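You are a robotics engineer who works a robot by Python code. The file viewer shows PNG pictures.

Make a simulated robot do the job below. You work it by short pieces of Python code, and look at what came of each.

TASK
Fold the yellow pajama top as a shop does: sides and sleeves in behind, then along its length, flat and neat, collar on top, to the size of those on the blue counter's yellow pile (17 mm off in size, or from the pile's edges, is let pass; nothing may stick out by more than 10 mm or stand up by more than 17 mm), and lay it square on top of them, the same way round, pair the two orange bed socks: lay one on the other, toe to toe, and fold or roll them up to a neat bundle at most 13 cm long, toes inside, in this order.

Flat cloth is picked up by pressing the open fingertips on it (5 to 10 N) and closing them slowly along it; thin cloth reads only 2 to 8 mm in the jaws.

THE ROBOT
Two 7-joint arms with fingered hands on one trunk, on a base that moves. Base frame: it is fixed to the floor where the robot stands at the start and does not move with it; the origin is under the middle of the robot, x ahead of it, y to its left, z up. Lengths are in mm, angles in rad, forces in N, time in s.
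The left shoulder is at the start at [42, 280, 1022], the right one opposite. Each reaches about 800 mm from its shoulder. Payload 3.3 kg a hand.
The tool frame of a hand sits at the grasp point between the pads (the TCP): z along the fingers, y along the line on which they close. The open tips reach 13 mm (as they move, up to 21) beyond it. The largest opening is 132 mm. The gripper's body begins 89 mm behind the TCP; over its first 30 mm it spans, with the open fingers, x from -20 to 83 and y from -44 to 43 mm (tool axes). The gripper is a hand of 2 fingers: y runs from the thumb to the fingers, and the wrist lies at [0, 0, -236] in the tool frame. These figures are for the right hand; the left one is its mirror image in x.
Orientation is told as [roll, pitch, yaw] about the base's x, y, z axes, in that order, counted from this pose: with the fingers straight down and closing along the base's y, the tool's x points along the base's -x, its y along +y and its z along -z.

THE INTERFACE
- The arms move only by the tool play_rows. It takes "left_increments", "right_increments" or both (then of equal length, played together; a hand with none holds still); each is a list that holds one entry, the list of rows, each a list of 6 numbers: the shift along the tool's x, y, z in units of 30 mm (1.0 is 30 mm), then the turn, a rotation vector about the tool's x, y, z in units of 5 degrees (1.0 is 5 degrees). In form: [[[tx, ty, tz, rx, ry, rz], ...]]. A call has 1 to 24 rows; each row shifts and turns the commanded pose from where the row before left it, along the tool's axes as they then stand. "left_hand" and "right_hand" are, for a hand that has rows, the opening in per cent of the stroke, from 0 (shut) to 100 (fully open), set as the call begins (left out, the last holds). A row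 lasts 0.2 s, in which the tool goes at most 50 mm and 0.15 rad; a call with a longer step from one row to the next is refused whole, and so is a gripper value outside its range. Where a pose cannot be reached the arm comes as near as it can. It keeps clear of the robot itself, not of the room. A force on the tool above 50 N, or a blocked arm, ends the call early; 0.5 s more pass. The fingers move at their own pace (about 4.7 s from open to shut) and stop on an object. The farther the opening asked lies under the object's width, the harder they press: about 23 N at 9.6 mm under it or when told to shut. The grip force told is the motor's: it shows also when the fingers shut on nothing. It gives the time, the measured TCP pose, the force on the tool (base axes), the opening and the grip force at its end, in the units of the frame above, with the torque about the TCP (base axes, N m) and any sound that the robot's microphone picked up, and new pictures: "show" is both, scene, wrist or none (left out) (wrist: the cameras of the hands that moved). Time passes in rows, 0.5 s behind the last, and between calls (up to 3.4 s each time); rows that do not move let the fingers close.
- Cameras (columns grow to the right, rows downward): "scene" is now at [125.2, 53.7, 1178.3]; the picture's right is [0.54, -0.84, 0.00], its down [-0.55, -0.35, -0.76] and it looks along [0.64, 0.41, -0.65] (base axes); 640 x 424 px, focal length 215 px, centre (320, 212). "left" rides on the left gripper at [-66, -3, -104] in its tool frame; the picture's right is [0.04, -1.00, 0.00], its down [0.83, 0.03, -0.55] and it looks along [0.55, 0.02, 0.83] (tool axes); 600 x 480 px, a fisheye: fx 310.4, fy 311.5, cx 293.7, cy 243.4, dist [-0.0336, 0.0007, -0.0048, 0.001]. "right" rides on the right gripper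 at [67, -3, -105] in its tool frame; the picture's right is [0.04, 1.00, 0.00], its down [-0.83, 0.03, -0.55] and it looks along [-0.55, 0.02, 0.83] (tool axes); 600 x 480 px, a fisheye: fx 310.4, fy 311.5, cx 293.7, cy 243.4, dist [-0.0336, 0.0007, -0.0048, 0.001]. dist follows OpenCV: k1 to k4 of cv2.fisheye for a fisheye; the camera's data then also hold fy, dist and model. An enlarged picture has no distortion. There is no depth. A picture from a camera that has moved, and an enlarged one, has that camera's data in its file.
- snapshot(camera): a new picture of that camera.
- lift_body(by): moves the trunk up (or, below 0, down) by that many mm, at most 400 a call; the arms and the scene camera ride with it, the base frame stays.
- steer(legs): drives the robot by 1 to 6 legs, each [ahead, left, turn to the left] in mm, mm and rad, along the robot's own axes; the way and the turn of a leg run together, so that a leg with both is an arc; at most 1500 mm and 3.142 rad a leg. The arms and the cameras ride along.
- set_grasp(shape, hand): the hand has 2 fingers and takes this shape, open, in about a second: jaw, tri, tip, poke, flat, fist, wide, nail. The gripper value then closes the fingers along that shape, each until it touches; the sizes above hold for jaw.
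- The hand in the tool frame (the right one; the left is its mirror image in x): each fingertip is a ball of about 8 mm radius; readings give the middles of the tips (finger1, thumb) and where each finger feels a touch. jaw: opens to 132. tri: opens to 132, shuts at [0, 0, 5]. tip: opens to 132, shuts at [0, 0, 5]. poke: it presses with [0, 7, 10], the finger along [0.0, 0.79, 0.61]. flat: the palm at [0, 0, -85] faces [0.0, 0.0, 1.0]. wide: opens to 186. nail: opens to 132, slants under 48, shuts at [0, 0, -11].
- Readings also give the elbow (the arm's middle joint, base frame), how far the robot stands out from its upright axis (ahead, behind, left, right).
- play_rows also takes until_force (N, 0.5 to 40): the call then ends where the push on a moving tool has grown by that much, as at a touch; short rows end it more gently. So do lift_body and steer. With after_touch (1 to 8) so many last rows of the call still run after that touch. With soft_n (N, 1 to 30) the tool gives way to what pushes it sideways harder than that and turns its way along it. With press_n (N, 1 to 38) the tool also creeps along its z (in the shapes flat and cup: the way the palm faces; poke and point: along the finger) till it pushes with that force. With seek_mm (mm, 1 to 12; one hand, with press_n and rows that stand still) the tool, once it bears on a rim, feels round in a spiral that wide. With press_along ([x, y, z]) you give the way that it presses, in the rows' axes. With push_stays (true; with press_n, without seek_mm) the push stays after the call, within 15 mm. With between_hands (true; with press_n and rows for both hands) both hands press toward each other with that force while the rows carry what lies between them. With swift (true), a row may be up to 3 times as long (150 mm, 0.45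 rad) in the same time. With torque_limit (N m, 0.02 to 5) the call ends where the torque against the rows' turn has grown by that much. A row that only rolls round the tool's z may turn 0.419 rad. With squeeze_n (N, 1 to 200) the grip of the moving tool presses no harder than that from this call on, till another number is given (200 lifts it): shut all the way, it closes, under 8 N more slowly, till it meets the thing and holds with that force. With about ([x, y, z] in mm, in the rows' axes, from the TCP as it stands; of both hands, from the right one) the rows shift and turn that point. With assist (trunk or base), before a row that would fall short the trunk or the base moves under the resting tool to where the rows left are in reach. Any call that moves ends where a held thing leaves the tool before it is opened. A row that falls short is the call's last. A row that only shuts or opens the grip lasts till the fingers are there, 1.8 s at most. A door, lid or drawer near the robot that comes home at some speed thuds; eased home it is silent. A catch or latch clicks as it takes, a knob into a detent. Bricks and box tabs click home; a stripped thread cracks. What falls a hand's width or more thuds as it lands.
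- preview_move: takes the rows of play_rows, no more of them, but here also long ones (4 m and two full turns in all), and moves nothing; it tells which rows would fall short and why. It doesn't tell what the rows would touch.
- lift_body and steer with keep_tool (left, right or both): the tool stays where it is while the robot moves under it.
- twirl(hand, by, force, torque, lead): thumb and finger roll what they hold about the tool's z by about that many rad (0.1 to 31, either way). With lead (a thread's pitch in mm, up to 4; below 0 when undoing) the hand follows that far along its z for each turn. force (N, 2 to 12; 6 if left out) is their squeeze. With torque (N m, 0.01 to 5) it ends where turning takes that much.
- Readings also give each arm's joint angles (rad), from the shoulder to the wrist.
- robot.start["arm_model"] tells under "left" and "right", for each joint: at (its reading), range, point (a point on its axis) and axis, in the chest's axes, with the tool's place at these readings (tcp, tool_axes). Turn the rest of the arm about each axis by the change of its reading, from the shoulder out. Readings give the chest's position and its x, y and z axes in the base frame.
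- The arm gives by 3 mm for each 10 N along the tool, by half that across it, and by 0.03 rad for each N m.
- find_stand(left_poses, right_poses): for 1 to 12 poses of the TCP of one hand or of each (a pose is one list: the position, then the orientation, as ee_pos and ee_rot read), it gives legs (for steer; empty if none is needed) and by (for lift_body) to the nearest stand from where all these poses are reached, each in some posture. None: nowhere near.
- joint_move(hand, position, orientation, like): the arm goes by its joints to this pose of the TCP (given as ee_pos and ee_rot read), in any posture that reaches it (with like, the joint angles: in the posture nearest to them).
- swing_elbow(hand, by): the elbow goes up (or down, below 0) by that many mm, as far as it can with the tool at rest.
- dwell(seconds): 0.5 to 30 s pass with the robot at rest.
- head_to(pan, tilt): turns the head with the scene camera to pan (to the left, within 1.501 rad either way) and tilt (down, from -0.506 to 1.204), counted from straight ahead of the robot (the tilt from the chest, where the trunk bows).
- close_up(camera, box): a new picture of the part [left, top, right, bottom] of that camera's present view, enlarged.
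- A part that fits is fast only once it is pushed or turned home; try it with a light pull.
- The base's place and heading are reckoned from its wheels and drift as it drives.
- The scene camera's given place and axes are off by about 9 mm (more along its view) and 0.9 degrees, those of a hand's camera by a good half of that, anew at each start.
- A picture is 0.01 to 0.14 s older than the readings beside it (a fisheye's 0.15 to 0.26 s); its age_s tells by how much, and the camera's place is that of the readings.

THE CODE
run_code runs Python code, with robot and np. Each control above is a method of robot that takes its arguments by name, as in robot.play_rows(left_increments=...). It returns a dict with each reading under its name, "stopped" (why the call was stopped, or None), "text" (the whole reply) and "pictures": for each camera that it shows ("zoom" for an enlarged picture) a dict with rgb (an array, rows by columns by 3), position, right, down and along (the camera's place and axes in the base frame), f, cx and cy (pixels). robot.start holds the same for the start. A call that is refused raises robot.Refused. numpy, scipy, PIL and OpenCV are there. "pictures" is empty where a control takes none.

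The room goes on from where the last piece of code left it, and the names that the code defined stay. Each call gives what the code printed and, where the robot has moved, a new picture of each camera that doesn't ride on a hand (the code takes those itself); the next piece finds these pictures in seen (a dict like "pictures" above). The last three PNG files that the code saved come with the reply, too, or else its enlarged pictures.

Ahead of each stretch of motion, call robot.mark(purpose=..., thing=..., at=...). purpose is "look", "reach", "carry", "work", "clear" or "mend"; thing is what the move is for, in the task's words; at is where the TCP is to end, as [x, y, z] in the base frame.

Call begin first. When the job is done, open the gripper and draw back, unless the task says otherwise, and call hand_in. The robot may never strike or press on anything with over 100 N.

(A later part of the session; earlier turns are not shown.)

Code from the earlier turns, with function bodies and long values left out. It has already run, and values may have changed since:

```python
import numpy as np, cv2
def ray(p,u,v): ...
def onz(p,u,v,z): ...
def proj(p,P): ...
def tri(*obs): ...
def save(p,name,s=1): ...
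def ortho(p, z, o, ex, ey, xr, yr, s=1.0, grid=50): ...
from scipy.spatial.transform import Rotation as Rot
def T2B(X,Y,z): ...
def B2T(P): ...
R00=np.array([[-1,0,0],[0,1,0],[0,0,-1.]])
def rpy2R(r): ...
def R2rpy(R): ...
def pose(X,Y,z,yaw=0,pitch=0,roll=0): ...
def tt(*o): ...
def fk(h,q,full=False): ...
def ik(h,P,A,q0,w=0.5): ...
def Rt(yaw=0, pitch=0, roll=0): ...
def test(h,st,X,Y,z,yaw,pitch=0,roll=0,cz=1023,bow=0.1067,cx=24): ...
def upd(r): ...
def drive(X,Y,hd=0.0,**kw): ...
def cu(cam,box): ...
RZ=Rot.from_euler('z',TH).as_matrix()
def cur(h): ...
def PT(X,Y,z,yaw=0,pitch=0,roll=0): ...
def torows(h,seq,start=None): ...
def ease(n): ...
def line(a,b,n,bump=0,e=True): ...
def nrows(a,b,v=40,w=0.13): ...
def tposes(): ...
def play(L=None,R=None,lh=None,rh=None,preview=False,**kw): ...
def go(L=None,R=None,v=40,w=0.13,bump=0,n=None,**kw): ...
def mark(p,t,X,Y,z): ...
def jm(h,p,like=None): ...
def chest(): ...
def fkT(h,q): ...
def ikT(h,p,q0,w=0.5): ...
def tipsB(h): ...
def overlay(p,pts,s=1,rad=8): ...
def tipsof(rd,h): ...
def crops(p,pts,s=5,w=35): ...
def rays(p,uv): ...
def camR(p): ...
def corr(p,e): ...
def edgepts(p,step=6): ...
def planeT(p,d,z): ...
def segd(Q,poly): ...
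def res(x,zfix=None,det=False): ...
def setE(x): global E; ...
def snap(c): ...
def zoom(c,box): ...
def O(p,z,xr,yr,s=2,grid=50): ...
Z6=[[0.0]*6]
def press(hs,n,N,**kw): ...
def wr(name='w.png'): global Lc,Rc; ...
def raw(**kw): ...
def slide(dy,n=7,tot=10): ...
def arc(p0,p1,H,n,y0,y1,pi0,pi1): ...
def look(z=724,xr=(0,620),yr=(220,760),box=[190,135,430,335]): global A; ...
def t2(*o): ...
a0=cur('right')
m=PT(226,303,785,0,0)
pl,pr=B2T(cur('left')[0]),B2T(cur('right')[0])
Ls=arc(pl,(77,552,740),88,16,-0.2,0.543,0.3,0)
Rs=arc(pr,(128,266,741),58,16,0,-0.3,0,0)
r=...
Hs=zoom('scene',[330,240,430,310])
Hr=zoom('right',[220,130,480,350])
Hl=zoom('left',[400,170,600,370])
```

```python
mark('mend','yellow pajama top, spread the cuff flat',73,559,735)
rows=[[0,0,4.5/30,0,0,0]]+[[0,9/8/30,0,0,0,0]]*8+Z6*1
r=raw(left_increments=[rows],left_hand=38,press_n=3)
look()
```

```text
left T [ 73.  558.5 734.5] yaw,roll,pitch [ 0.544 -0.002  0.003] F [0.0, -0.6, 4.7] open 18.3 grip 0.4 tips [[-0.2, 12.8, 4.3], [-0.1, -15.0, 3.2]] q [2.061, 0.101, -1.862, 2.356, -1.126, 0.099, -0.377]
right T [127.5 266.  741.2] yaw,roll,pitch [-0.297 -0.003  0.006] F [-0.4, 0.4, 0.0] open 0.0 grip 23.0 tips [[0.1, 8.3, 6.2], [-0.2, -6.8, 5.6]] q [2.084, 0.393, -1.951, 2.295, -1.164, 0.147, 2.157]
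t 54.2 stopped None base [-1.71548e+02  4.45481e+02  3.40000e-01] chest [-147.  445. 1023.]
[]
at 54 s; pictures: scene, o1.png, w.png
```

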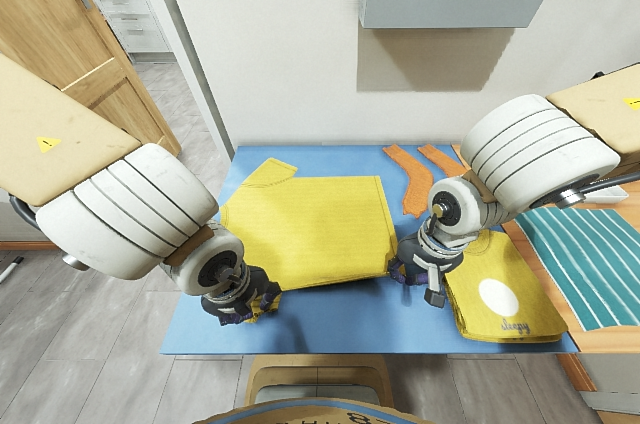

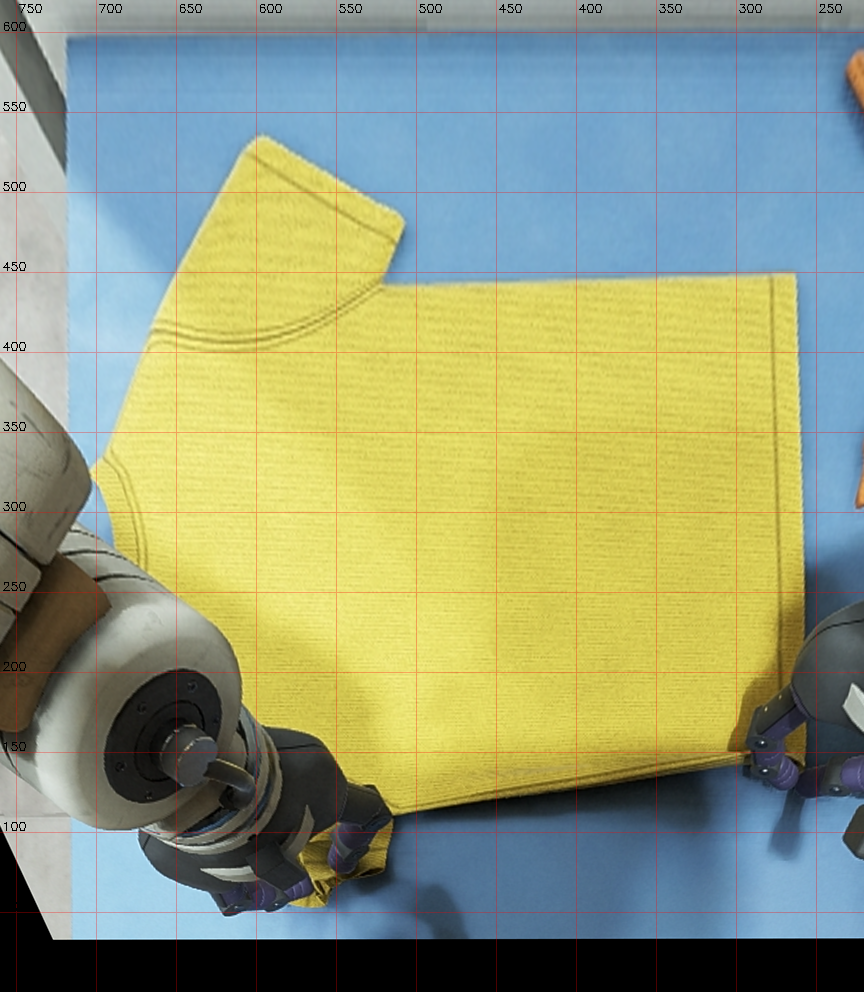

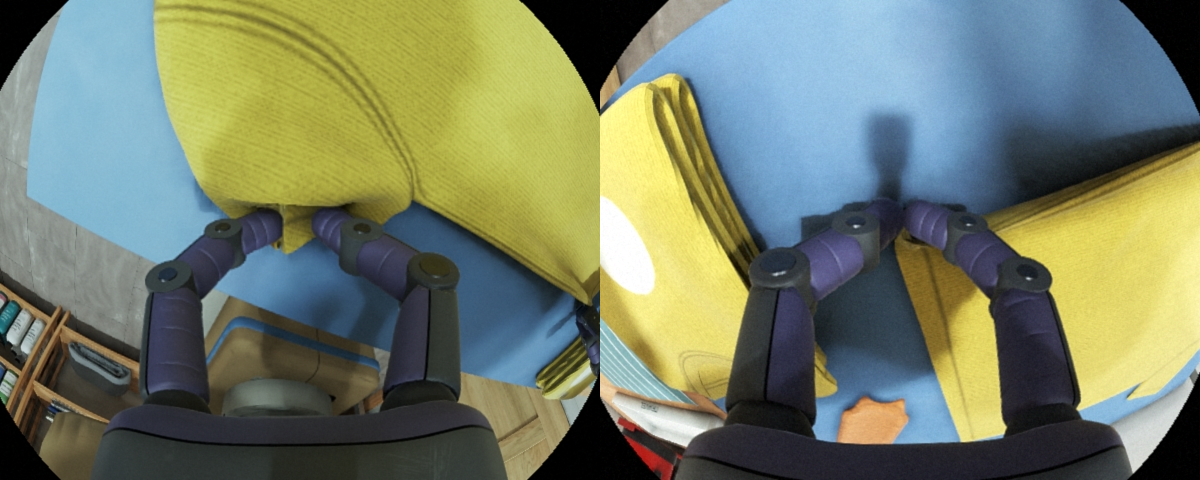

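```python
mark('mend','yellow pajama top, smooth the sleeve outward',52,556,775)
a0=cur('left');m=PT(56,552,735.8,0.544)
Ls=[PT(72,558,735.6,0.544)]+line(PT(72,558,735.6,0.544),m,6,e=False)+line(m,PT(52,575,778,1.25),7)
b0=cur('right');Rs=[b0]*5+line(b0,PT(118,268,745,-0.297),2,e=False)+line(PT(118,268,745,-0.297),PT(128,275,780,0.45),7)
r=play(Ls,Rs,preview=True)
if 'short' not in r['text']: r=play(Ls,Rs,lh=38,rh=17)
look()
```

```text
every row is in reach
left fingertips at the last pose, as now bent (base frame): [[260.0, 588.0, 772.0], [288.0, 588.0, 773.0]]
right fingertips at the last pose, as now bent (base frame): [[439.0, 336.0, 774.0], [450.0, 325.0, 774.0]]
left T [ 52.2 575.4 776.6] yaw,roll,pitch [1.251e+00 3.000e-03 1.000e-03] F [-0.2, 0.0, 0.0] open 50.4 grip 0.1 tips [[0.2, 33.3, 5.1], [-0.4, -33.0, 4.4]] q [2.194, 0.169, -1.742, 2.499, -1.114, 0.241, 0.449]
right T [128.3 275.5 780. ] yaw,roll,pitch [ 0.447 -0.001  0.002] F [-0.1, 0.2, -0.4] open 22.2 grip 0.0 tips [[0.1, 19.9, 5.5], [0.7, -19.9, 5.5]] q [2.194, 0.386, -1.887, 2.299, -1.173, 0.283, 1.447]
t 57.5 stopped None base [-1.71548e+02  4.45481e+02  3.40000e-01] chest [-147.  446. 1022.]
["left joints allow a turn about the tool's z of: [3.316, -2.443]", "right joints allow a turn about the tool's z of: [1.571, -4.363]"]
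at 58 s; pictures: scene, o1.png, w.png
```

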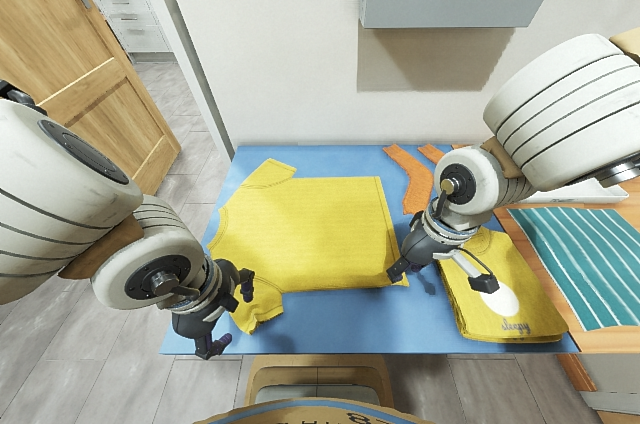

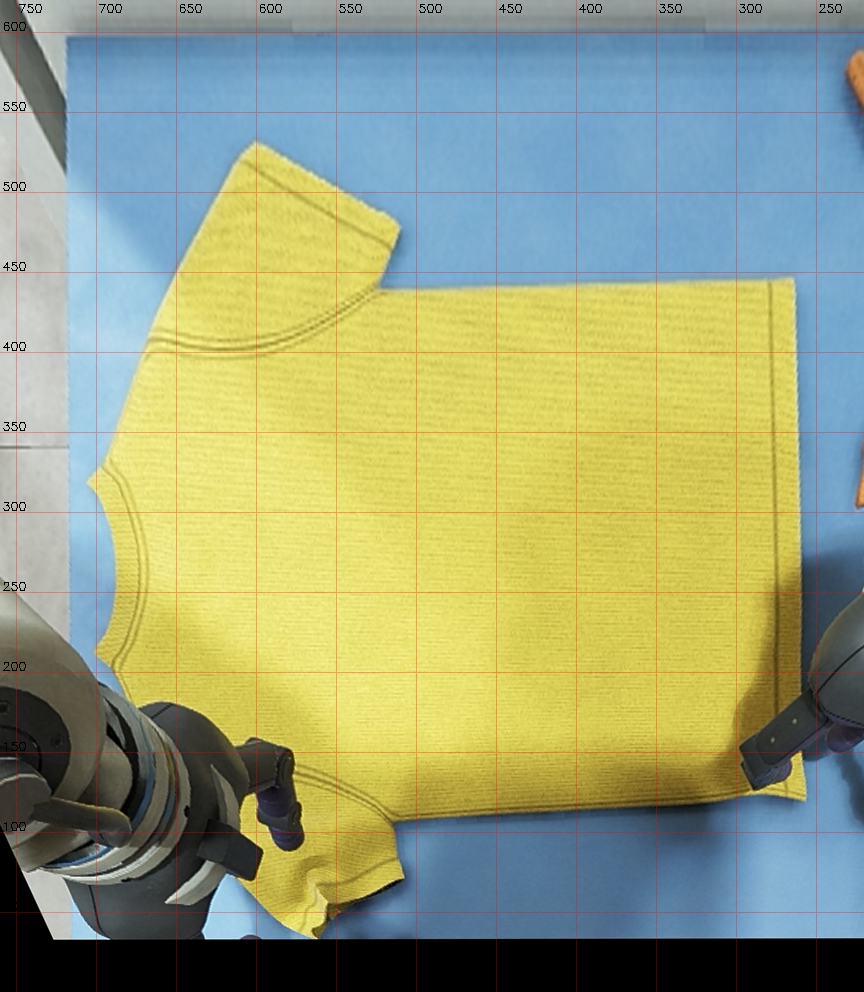

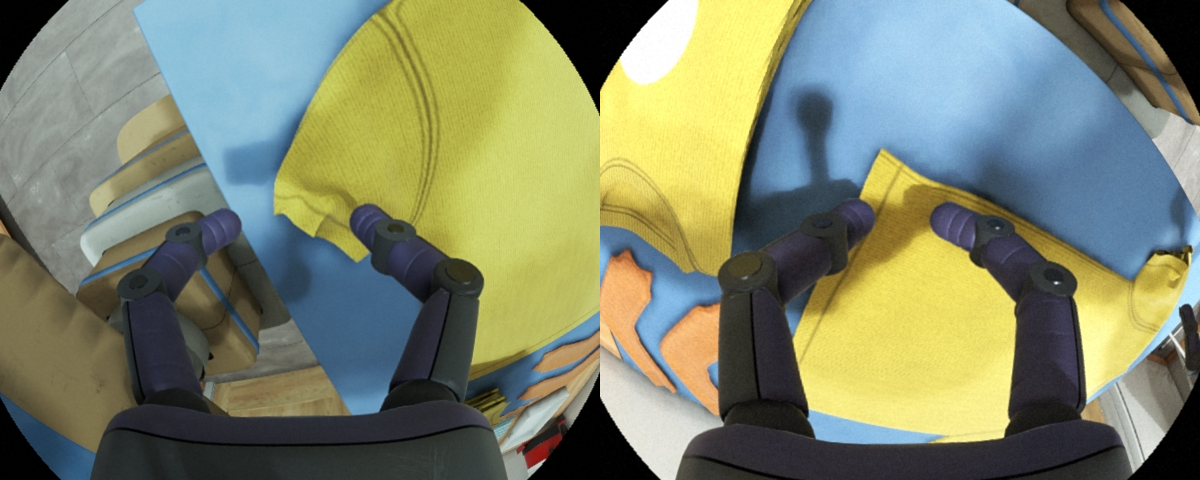

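```python
Hs=zoom('scene',[215,285,305,350]);Hl=zoom('left',[240,130,420,290]);Hr=zoom('right',[480,200,600,340])
save(Hs,'a.png',1.5);save(Hl,'b.png',1.5);save(np.hstack([O(Lc,723,(0,180),(480,660),3,20),O(Rc,723,(80,260),(220,400),3,20)]),'c.png')
```

```text
at 58 s; pictures: a.png, b.png, c.png
```

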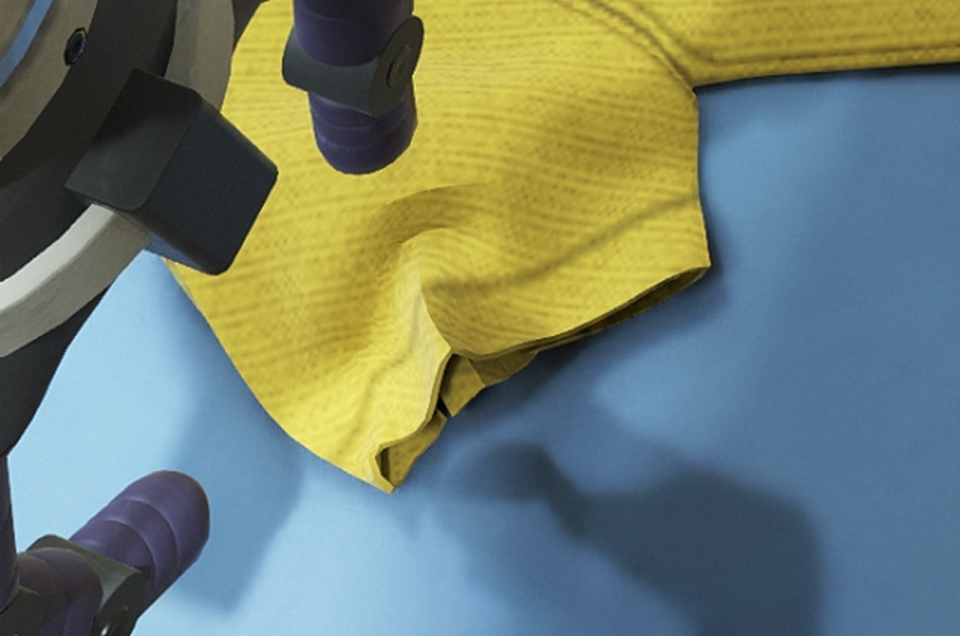

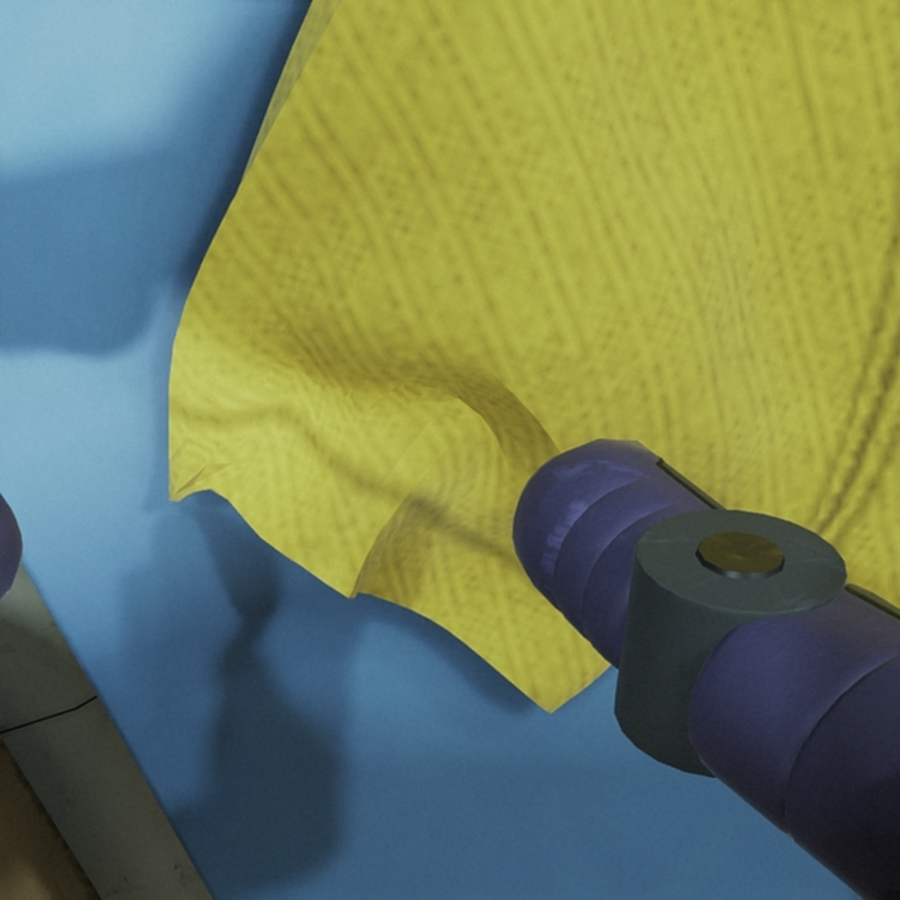

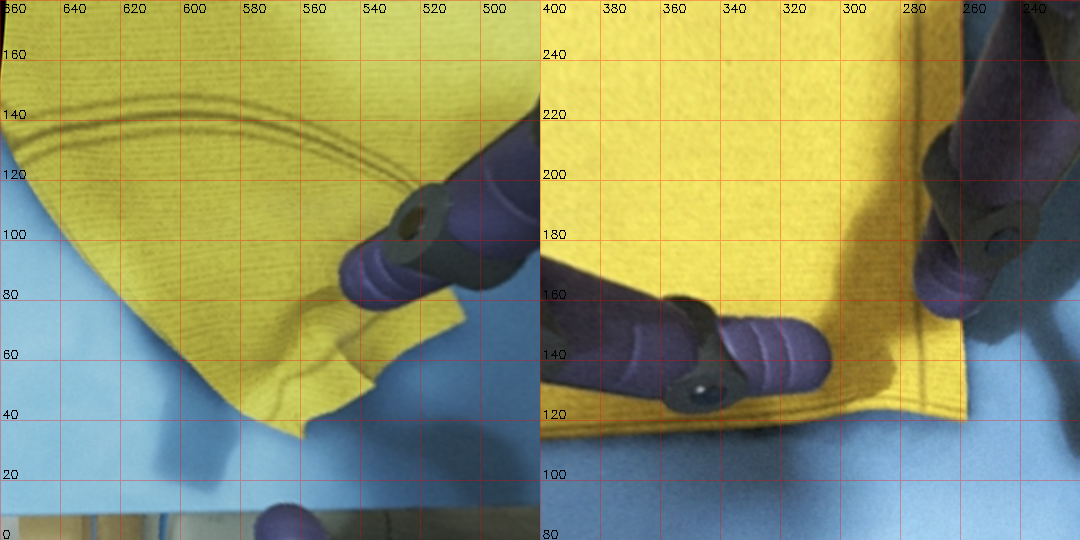

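```python
for nm,a,b in [('tip',(391,491),(173,500)),('peak',(453,352),(354,597)),('lower',(709,266),(553,712)),('bump',(425,232),(455,398)),('hemline top',(290,437),(169,400)),('notch',(380,447),(210,491))]:
    print(nm,t2((Hs,1.5,*a),(Hl,1.5,*b)))
Hs2=zoom('scene',[360,260,430,305]);Hr2=zoom('right',[230,120,400,240]);save(Hs2,'a.png',1.5);save(Hr2,'b.png',1.5)
save(zoom('left',[440,300,600,440]),'c.png',1.3)
```

```text
tip (array([ 33.7, 560.2, 726. ]), array([1.5, 1.5]))
peak (array([ 53.9, 548.3, 743.9]), array([2.1, 2.1]))
lower (array([ 72.7, 506.7, 725.3]), array([2., 2.]))
bump (array([ 75.4, 562.2, 729.4]), array([0.4, 0.4]))
hemline top (array([ 40.9, 577.6, 735.1]), array([1.4, 1.4]))
notch (array([ 40.1, 562.2, 731.1]), array([1.5, 1.5]))
at 58 s; pictures: a.png, b.png, c.png
```

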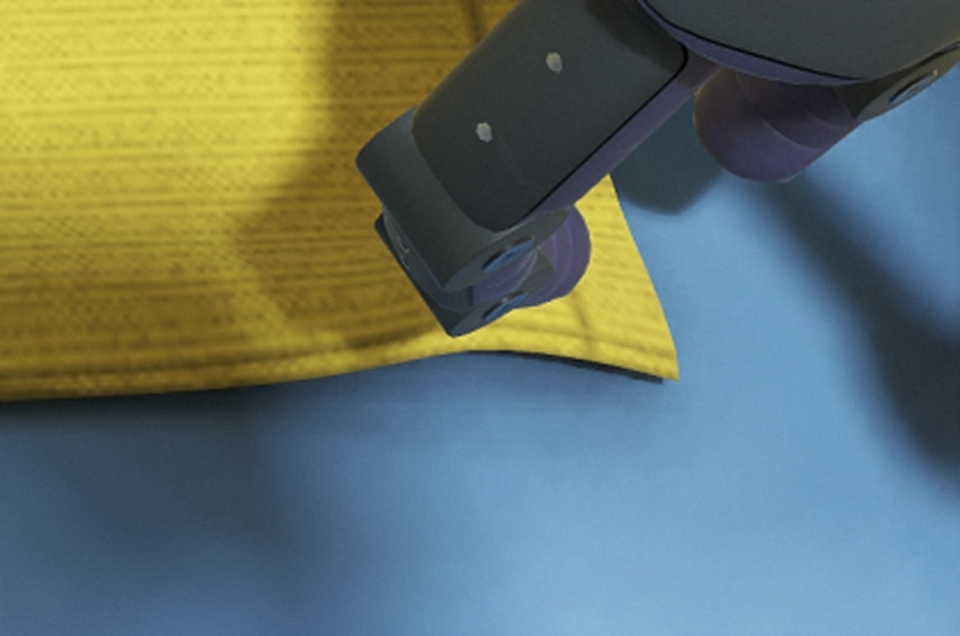

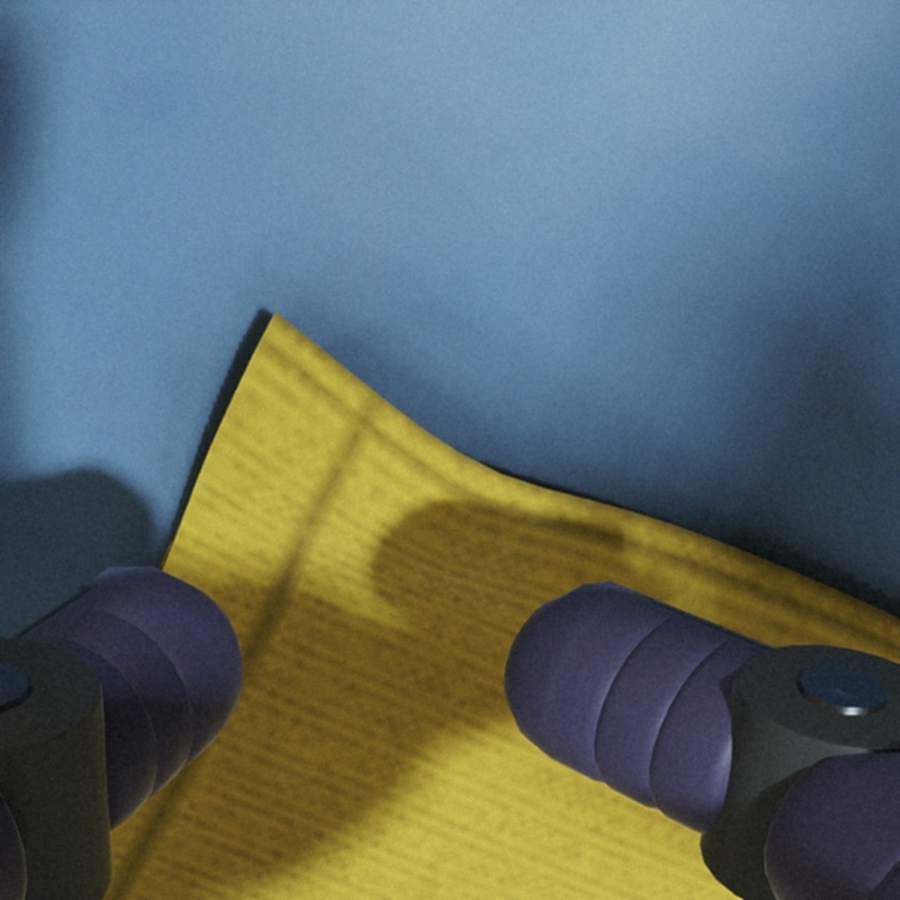

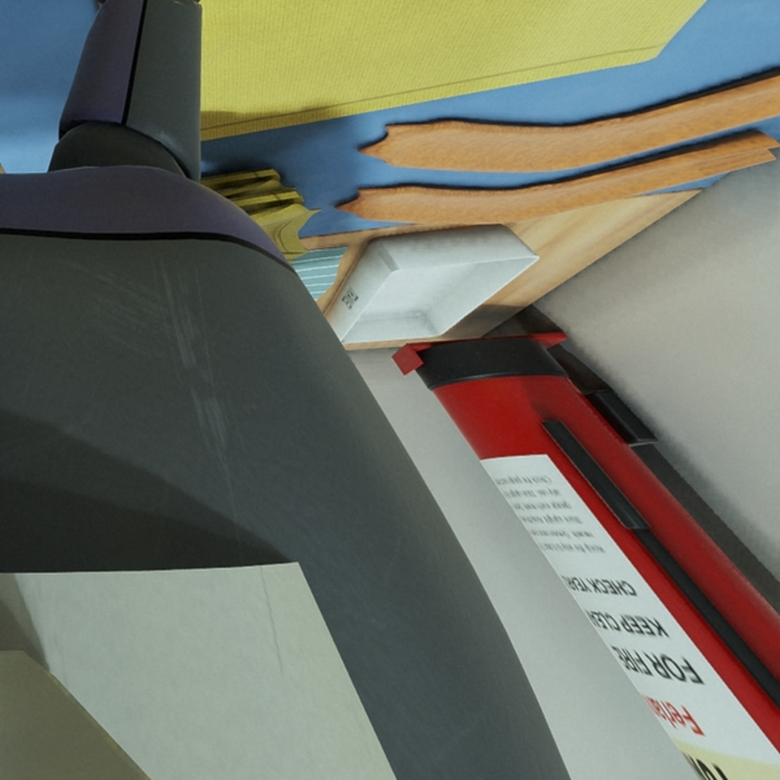

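```python
tl,tr=PT(60,569.5,742,1.9),PT(136,278,742,2.386)
n=16
def glide(a,b,n,zfrac=0.55):
    # xy and turn lead, height follows
    out=[];rv=Rot.from_matrix(a[1].T@b[1]).as_rotvec()
    for s in np.arange(1,n+1)/n:
        u=min(1,s/0.88);u=0.6*u+0.4*(1-np.cos(np.pi*u))/2;w=np.clip((s-zfrac)/(1-zfrac),0,1);w=(1-np.cos(np.pi*w))/2
        P=a[0]+(b[0]-a[0])*np.array([u,u,w]);out.append((P,a[1]@Rot.from_rotvec(rv*u).as_matrix()))
    return out
Ls=glide(cur('left'),tl,n);Rs=glide(cur('right'),tr,n)
r=play(Ls,Rs,preview=True)
if 'short' not in r['text']:
    mark('reach','yellow pajama top, near sleeve tip and hem corner',136,278,735)
    r=play(Ls,Rs,lh=17,rh=17,swift=True)
    wr()
    save(np.hstack([zoom('left',[200,130,400,330])['rgb'],zoom('right',[200,130,400,330])['rgb']]),'a.png')
```

```text
every row is in reach
left fingertips at the last pose, as now bent (base frame): [[257.0, 565.0, 737.0], [308.0, 606.0, 738.0]]
right fingertips at the last pose, as now bent (base frame): [[444.0, 317.0, 736.0], [460.0, 354.0, 737.0]]
left T [ 59.5 569.9 742. ] yaw,roll,pitch [ 1.901  0.004 -0.004] F [-0.3, 0.0, 0.0] open 22.8 grip 0.1 tips [[0.0, 19.2, 5.2], [0.3, -20.0, 4.0]] q [2.084, 0.113, -1.831, 2.443, -1.134, 0.103, 1.058]
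right T [135.5 277.4 742.1] yaw,roll,pitch [ 2.384  0.    -0.003] F [-0.1, -0.3, 0.1] open 22.2 grip 0.1 tips [[0.1, 19.9, 5.5], [0.7, -19.9, 5.5]] q [2.126, 0.34, -2.005, 2.255, -1.098, 0.157, -0.524]
t 61.0 stopped None base [-1.71548e+02  4.45481e+02  3.40000e-01] chest [-147.  446. 1023.]
["left joints allow a turn about the tool's z of: [4.014, -1.92]", "right joints allow a turn about the tool's z of: [3.491, -2.443]"]
at 61 s; pictures: scene, w.png, a.png
```

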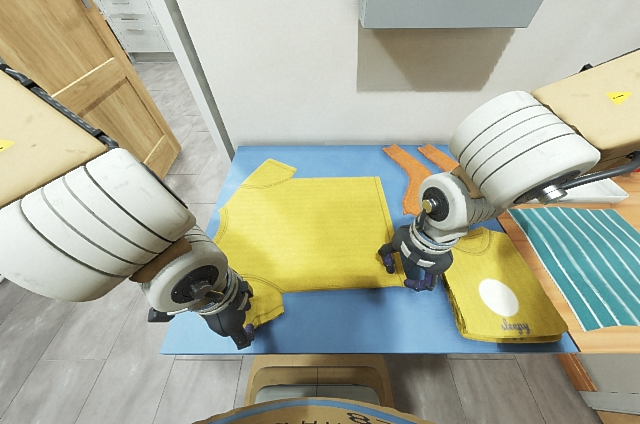

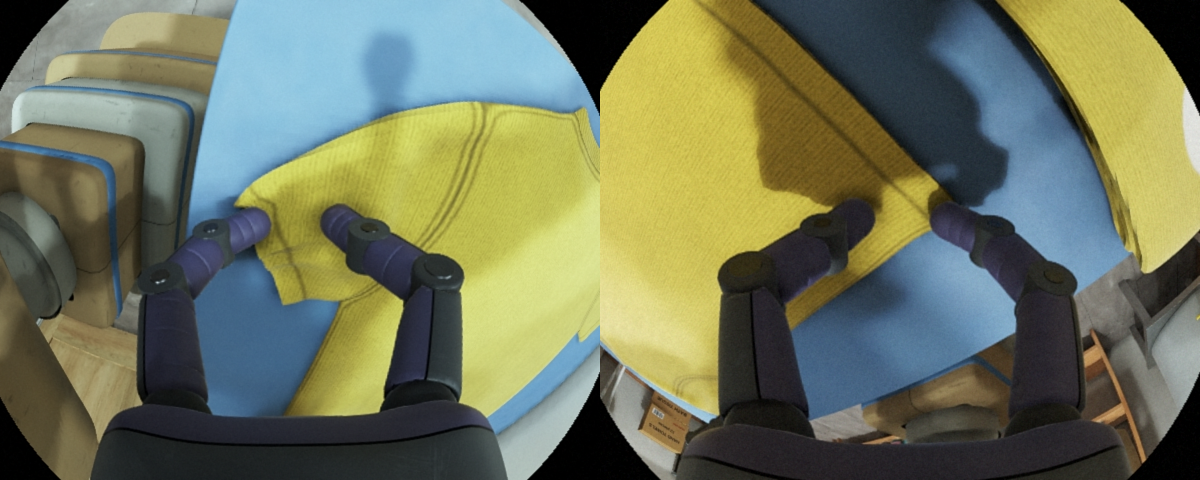

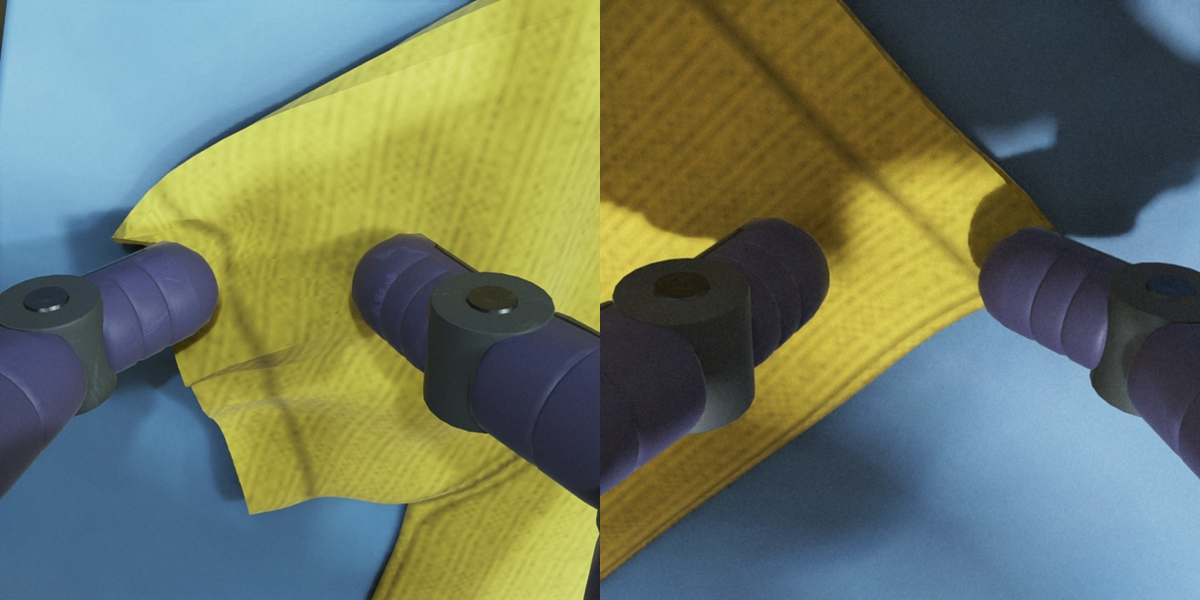

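```python
def Ot(p,h,z,xr,yr,s=4):
    im=O(p,z,xr,yr,s,20)
    for t in tipsB(h):
        X,Y,_=B2T(t);cv2.circle(im,(int((yr[1]-Y)*s),int((xr[1]-X)*s)),int(8*s),(255,0,0),1)
    return im
save(np.hstack([Ot(Lc,'left',725,(0,140),(500,640)),Ot(Rc,'right',723,(80,220),(220,360))]),'c.png')
```

```text
at 61 s; pictures: c.png
```

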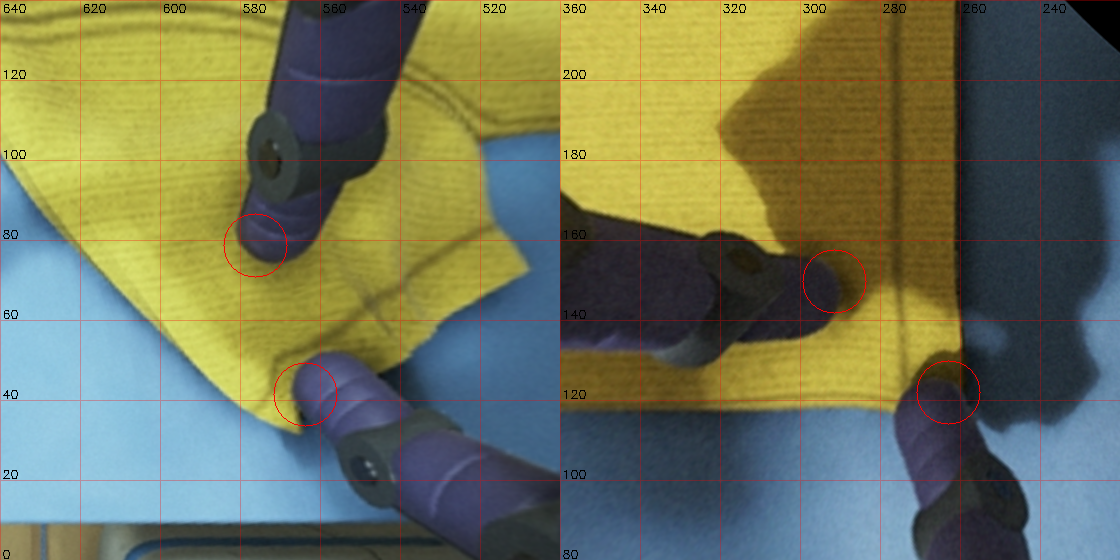

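```python
Ls=line(cur('left'),PT(62,576,739,1.8),2,e=False);Ls+=Ls[-1:]*3
Rs=line(cur('right'),PT(137,279.5,739,2.386),2,e=False);Rs+=Rs[-1:]*3
r=play(Ls,Rs,press_n=6)
mark('work','yellow pajama top, pinch sleeve tip and hem corner',144,287,735)
r=raw(left_increments=slide(-10,4,6),right_increments=slide(-10,4,6),left_hand=0,right_hand=0,press_n=6)
wr()
save(np.hstack([zoom('left',[200,130,400,330])['rgb'],zoom('right',[200,130,400,330])['rgb']]),'a.png')
```

```text
left T [ 61.9 575.8 735.7] yaw,roll,pitch [ 1.799e+00 -5.000e-03 -1.000e-03] F [0.7, -1.0, 6.7] open 21.9 grip 0.0 tips [[0.0, 19.2, 5.2], [0.1, -18.6, 4.7]] q [2.059, 0.143, -1.854, 2.447, -1.138, 0.073, 0.923]
right T [137.4 280.1 735.2] yaw,roll,pitch [ 2.384e+00  1.000e-03 -4.000e-03] F [-0.4, -0.5, 6.7] open 22.5 grip 0.0 tips [[-0.4, 19.1, 5.5], [0.8, -18.6, 4.1]] q [2.103, 0.326, -2.014, 2.234, -1.094, 0.138, -0.531]
t 62.4 stopped None base [-1.71548e+02  4.45481e+02  3.40000e-01] chest [-147.  446. 1023.]
["left joints allow a turn about the tool's z of: [3.84, -2.094]", "right joints allow a turn about the tool's z of: [3.491, -2.443]"]
left T [ 71.8 578.2 736. ] yaw,roll,pitch [ 1.799e+00 -3.000e-03 -1.000e-03] F [-0.4, -0.1, 5.1] open 0.0 grip 22.8 tips [[-0.2, 11.6, 5.1], [0.9, -4.6, 4.6]] q [2.058, 0.169, -1.862, 2.417, -1.141, 0.084, 0.869]
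right T [144.3 287.5 735.5] yaw,roll,pitch [ 2.384e+00  1.000e-03 -4.000e-03] F [-0.4, -0.1, 4.4] open 0.0 grip 22.6 tips [[-0.3, 8.0, 5.1], [0.2, -7.0, 3.4]] q [2.098, 0.304, -2.009, 2.192, -1.096, 0.152, -0.546]
t 64.0 stopped None base [-1.71548e+02  4.45481e+02  3.40000e-01] chest [-147.  446. 1023.]
[]
at 64 s; pictures: scene, w.png, a.png
```

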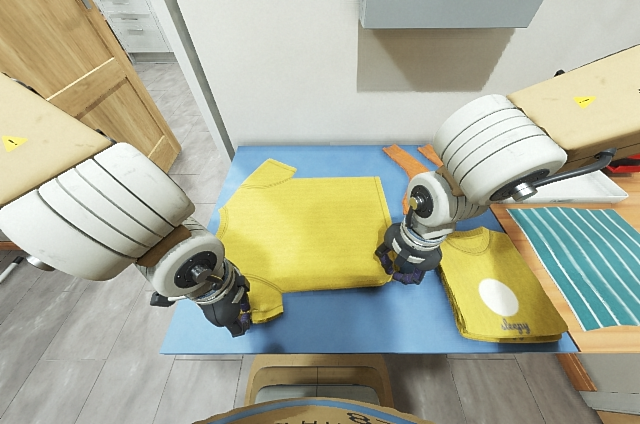

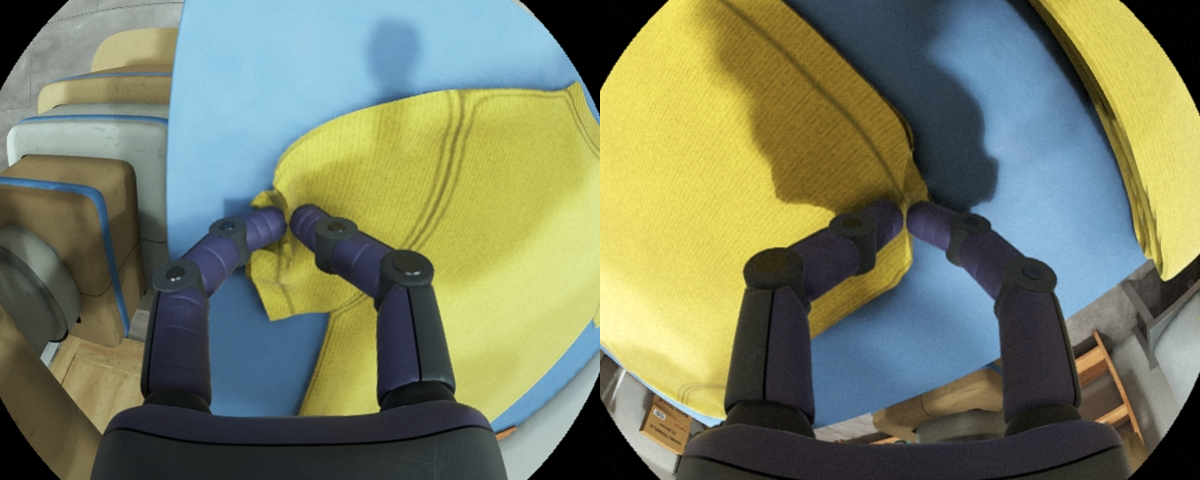

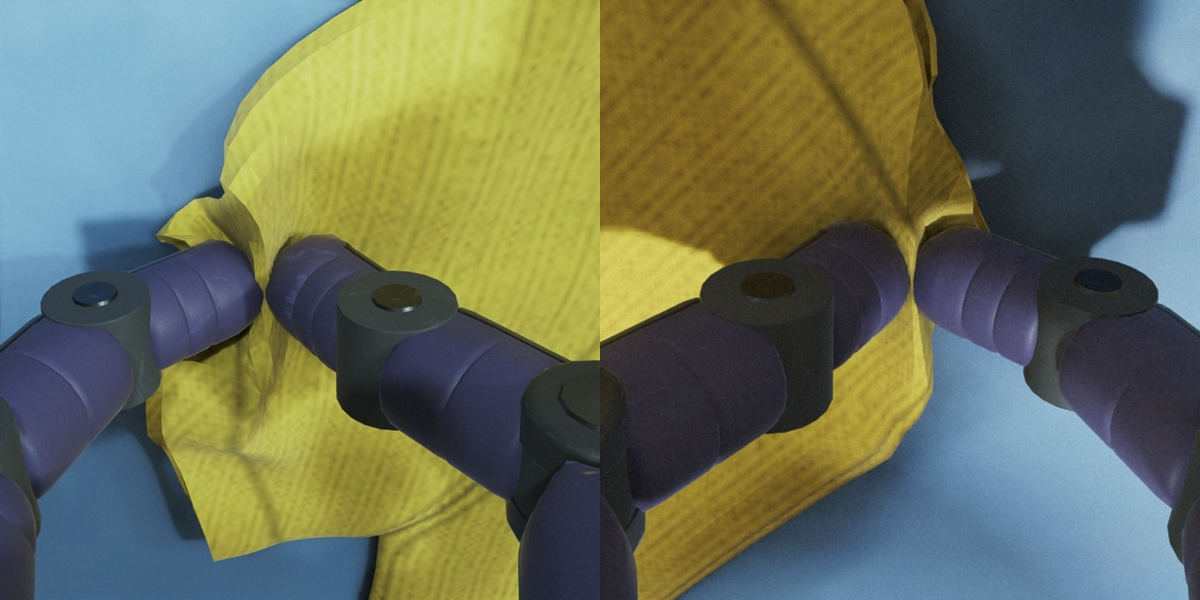

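```python
mark('work','yellow pajama top, fold near side and sleeve in',225,284,745)
Ls=line(cur('left'),PT(68,594,765,1.5),5);Rs=line(cur('right'),PT(149,285,752,2.15),5)
r=play(Ls,Rs);look()
save(np.hstack([zoom('left',[200,130,400,330])['rgb'],zoom('right',[200,130,400,330])['rgb']]),'a.png')
```

```text
left T [ 68.2 594.5 763. ] yaw,roll,pitch [ 1.506 -0.003  0.002] F [0.7, -0.5, -0.6] open 0.0 grip 23.3 tips [[-0.2, 11.6, 5.1], [0.9, -4.6, 4.6]] q [2.135, 0.253, -1.801, 2.491, -1.15, 0.182, 0.588]
right T [149.  285.1 751.1] yaw,roll,pitch [ 2.157e+00 -1.000e-03  2.000e-03] F [-0.6, 0.5, -0.2] open 0.0 grip 22.9 tips [[-0.3, 8.0, 5.1], [0.2, -7.0, 3.4]] q [2.126, 0.326, -1.974, 2.182, -1.127, 0.209, -0.34]
t 65.5 stopped None base [-1.71548e+02  4.45481e+02  3.40000e-01] chest [-147.  446. 1023.]
["left joints allow a turn about the tool's z of: [3.491, -2.443]", "right joints allow a turn about the tool's z of: [3.316, -2.618]"]
at 66 s; pictures: scene, o1.png, w.png, a.png
```

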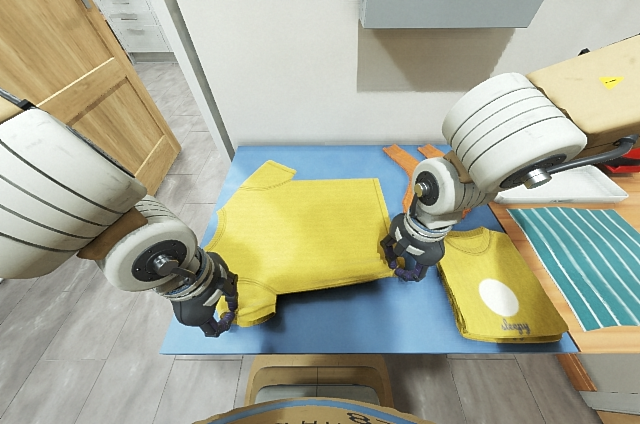

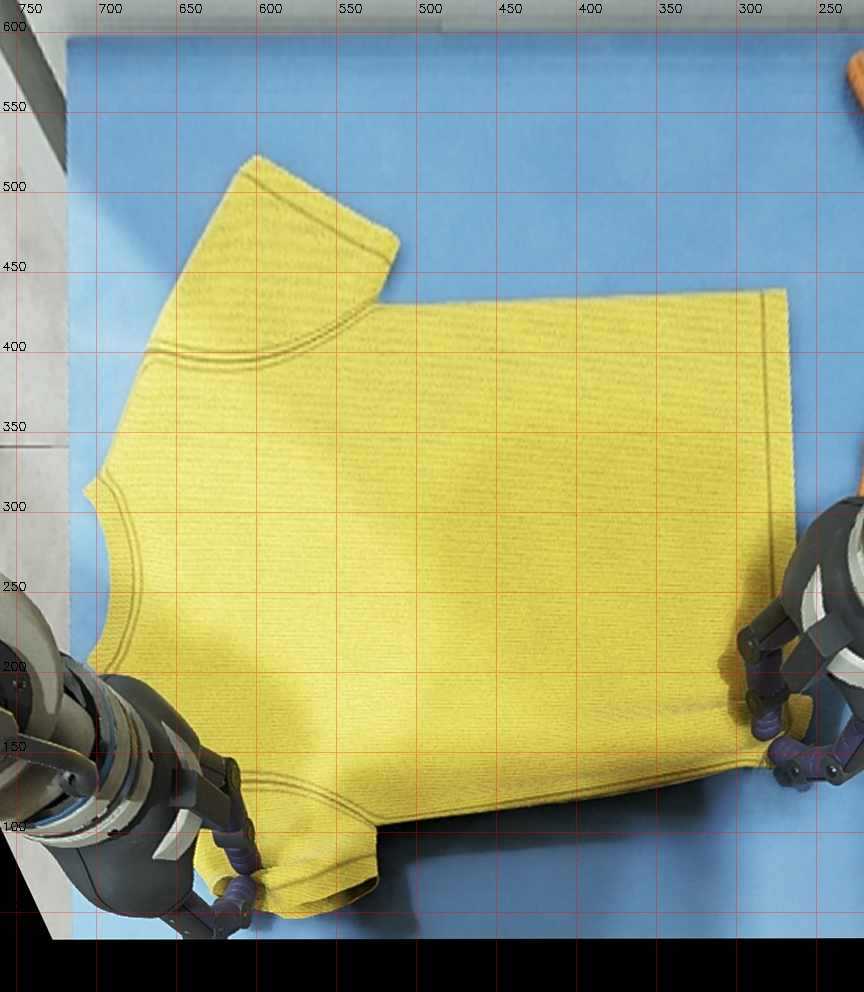

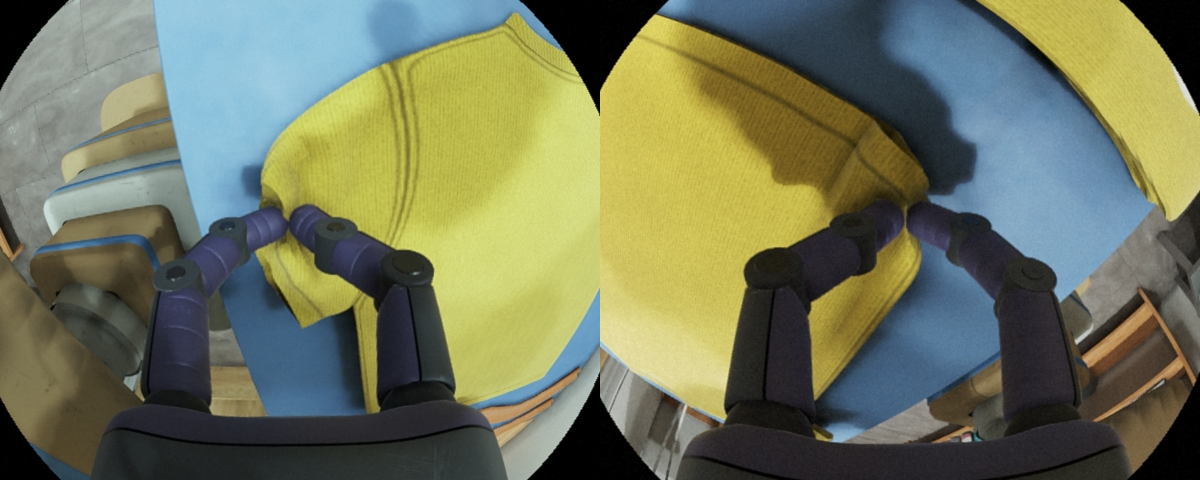

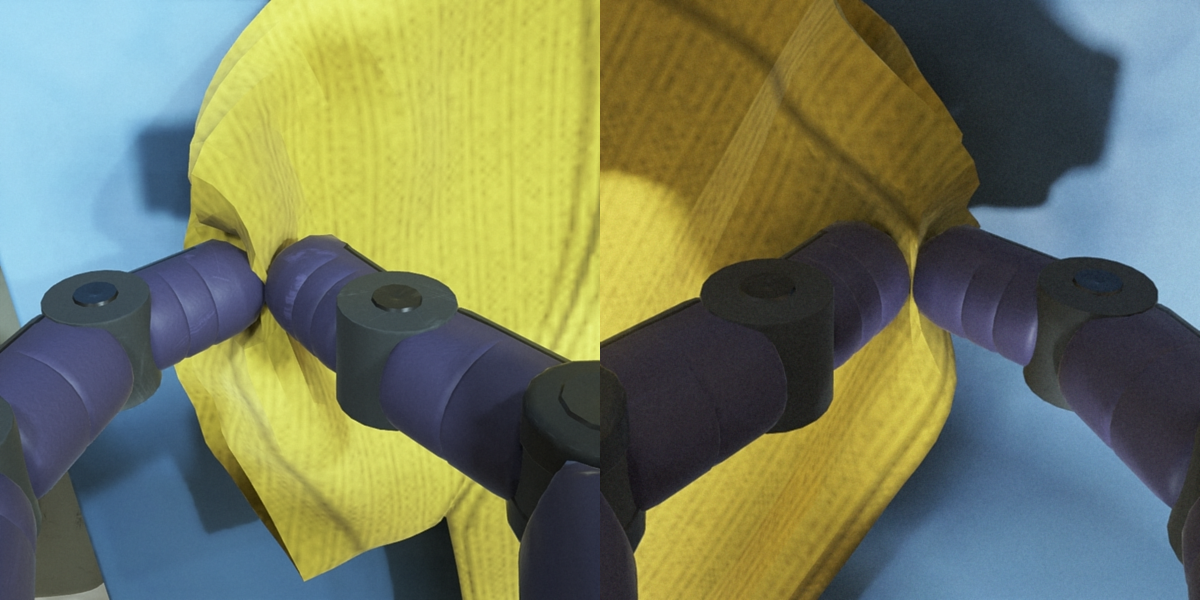

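```python
from scipy.interpolate import CubicSpline
def spl(h,keys,n,e=True):
    # keys: (X,Y,z,yaw,pitch,roll) after the present pose, evenly timed unless a 7th number gives the time
    P,R=cur(h);eu=Rot.from_matrix(RZ.T@R@R00.T).as_euler('zxy');k0=list(B2T(P))+[eu[0],eu[2],eu[1]]
    k0[3]+=2*np.pi*np.round((keys[0][3]-k0[3])/(2*np.pi))
    K=np.array([k0]+[list(k_[:6])+[0]*(6-len(k_[:6])) for k_ in keys],float)
    t=np.r_[0,[k_[6] for k_ in keys]] if len(keys[0])>6 else np.linspace(0,1,len(K))
    cs=CubicSpline(t/t[-1],K,bc_type='natural')
    return [PT(*cs(s)) for s in (ease(n) if e else np.arange(1,n+1)/n)]
Ls=spl('left',[(108,592,800,1.55,0.05,0),(165,590,816,1.6,0.15,0),(222,589,798,1.68,0.25,0),(261,588,756,1.75,0.3,0)],15)
Rs=spl('right',[(163,285,761,1.85,0.08,0.05),(180,285,765,1.5,0.18,0.15),(197,285,760,1.15,0.3,0.28),(209,285,749,0.83,0.39,0.39)],15)
r=play(Ls,Rs,preview=True)
if 'short' not in r['text']:
    r=play(Ls,Rs);look();save(zoom('scene',[200,180,420,290]),'a.png',1.8)
```

```text
every row is in reach
left fingertips at the last pose, as now bent (base frame): [[456.0, 662.0, 755.0], [470.0, 670.0, 750.0]]
right fingertips at the last pose, as now bent (base frame): [[509.0, 371.0, 749.0], [522.0, 364.0, 742.0]]
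left T [260.5 587.2 756.2] yaw,roll,pitch [1.744 0.004 0.295] F [0.2, -0.1, 0.3] open 0.0 grip 23.6 tips [[-0.2, 11.6, 5.1], [0.9, -4.6, 4.6]] q [2.037, -0.073, -2.337, 1.086, -1.169, 0.939, -0.311]
right T [208.8 284.  748.6] yaw,roll,pitch [0.83  0.394 0.388] F [-0.7, 0.7, -0.1] open 0.0 grip 23.4 tips [[-0.3, 8.0, 5.1], [0.2, -7.0, 3.4]] q [1.873, 0.503, -1.93, 1.51, -1.14, 0.709, 0.328]
t 70.2 stopped None base [-1.71548e+02  4.45481e+02  3.40000e-01] chest [-145.  445. 1023.]
["left joints allow a turn about the tool's z of: [2.967, -3.491]", "right joints allow a turn about the tool's z of: [2.793, -3.665]"]
at 70 s; pictures: scene, o1.png, w.png, a.png
```

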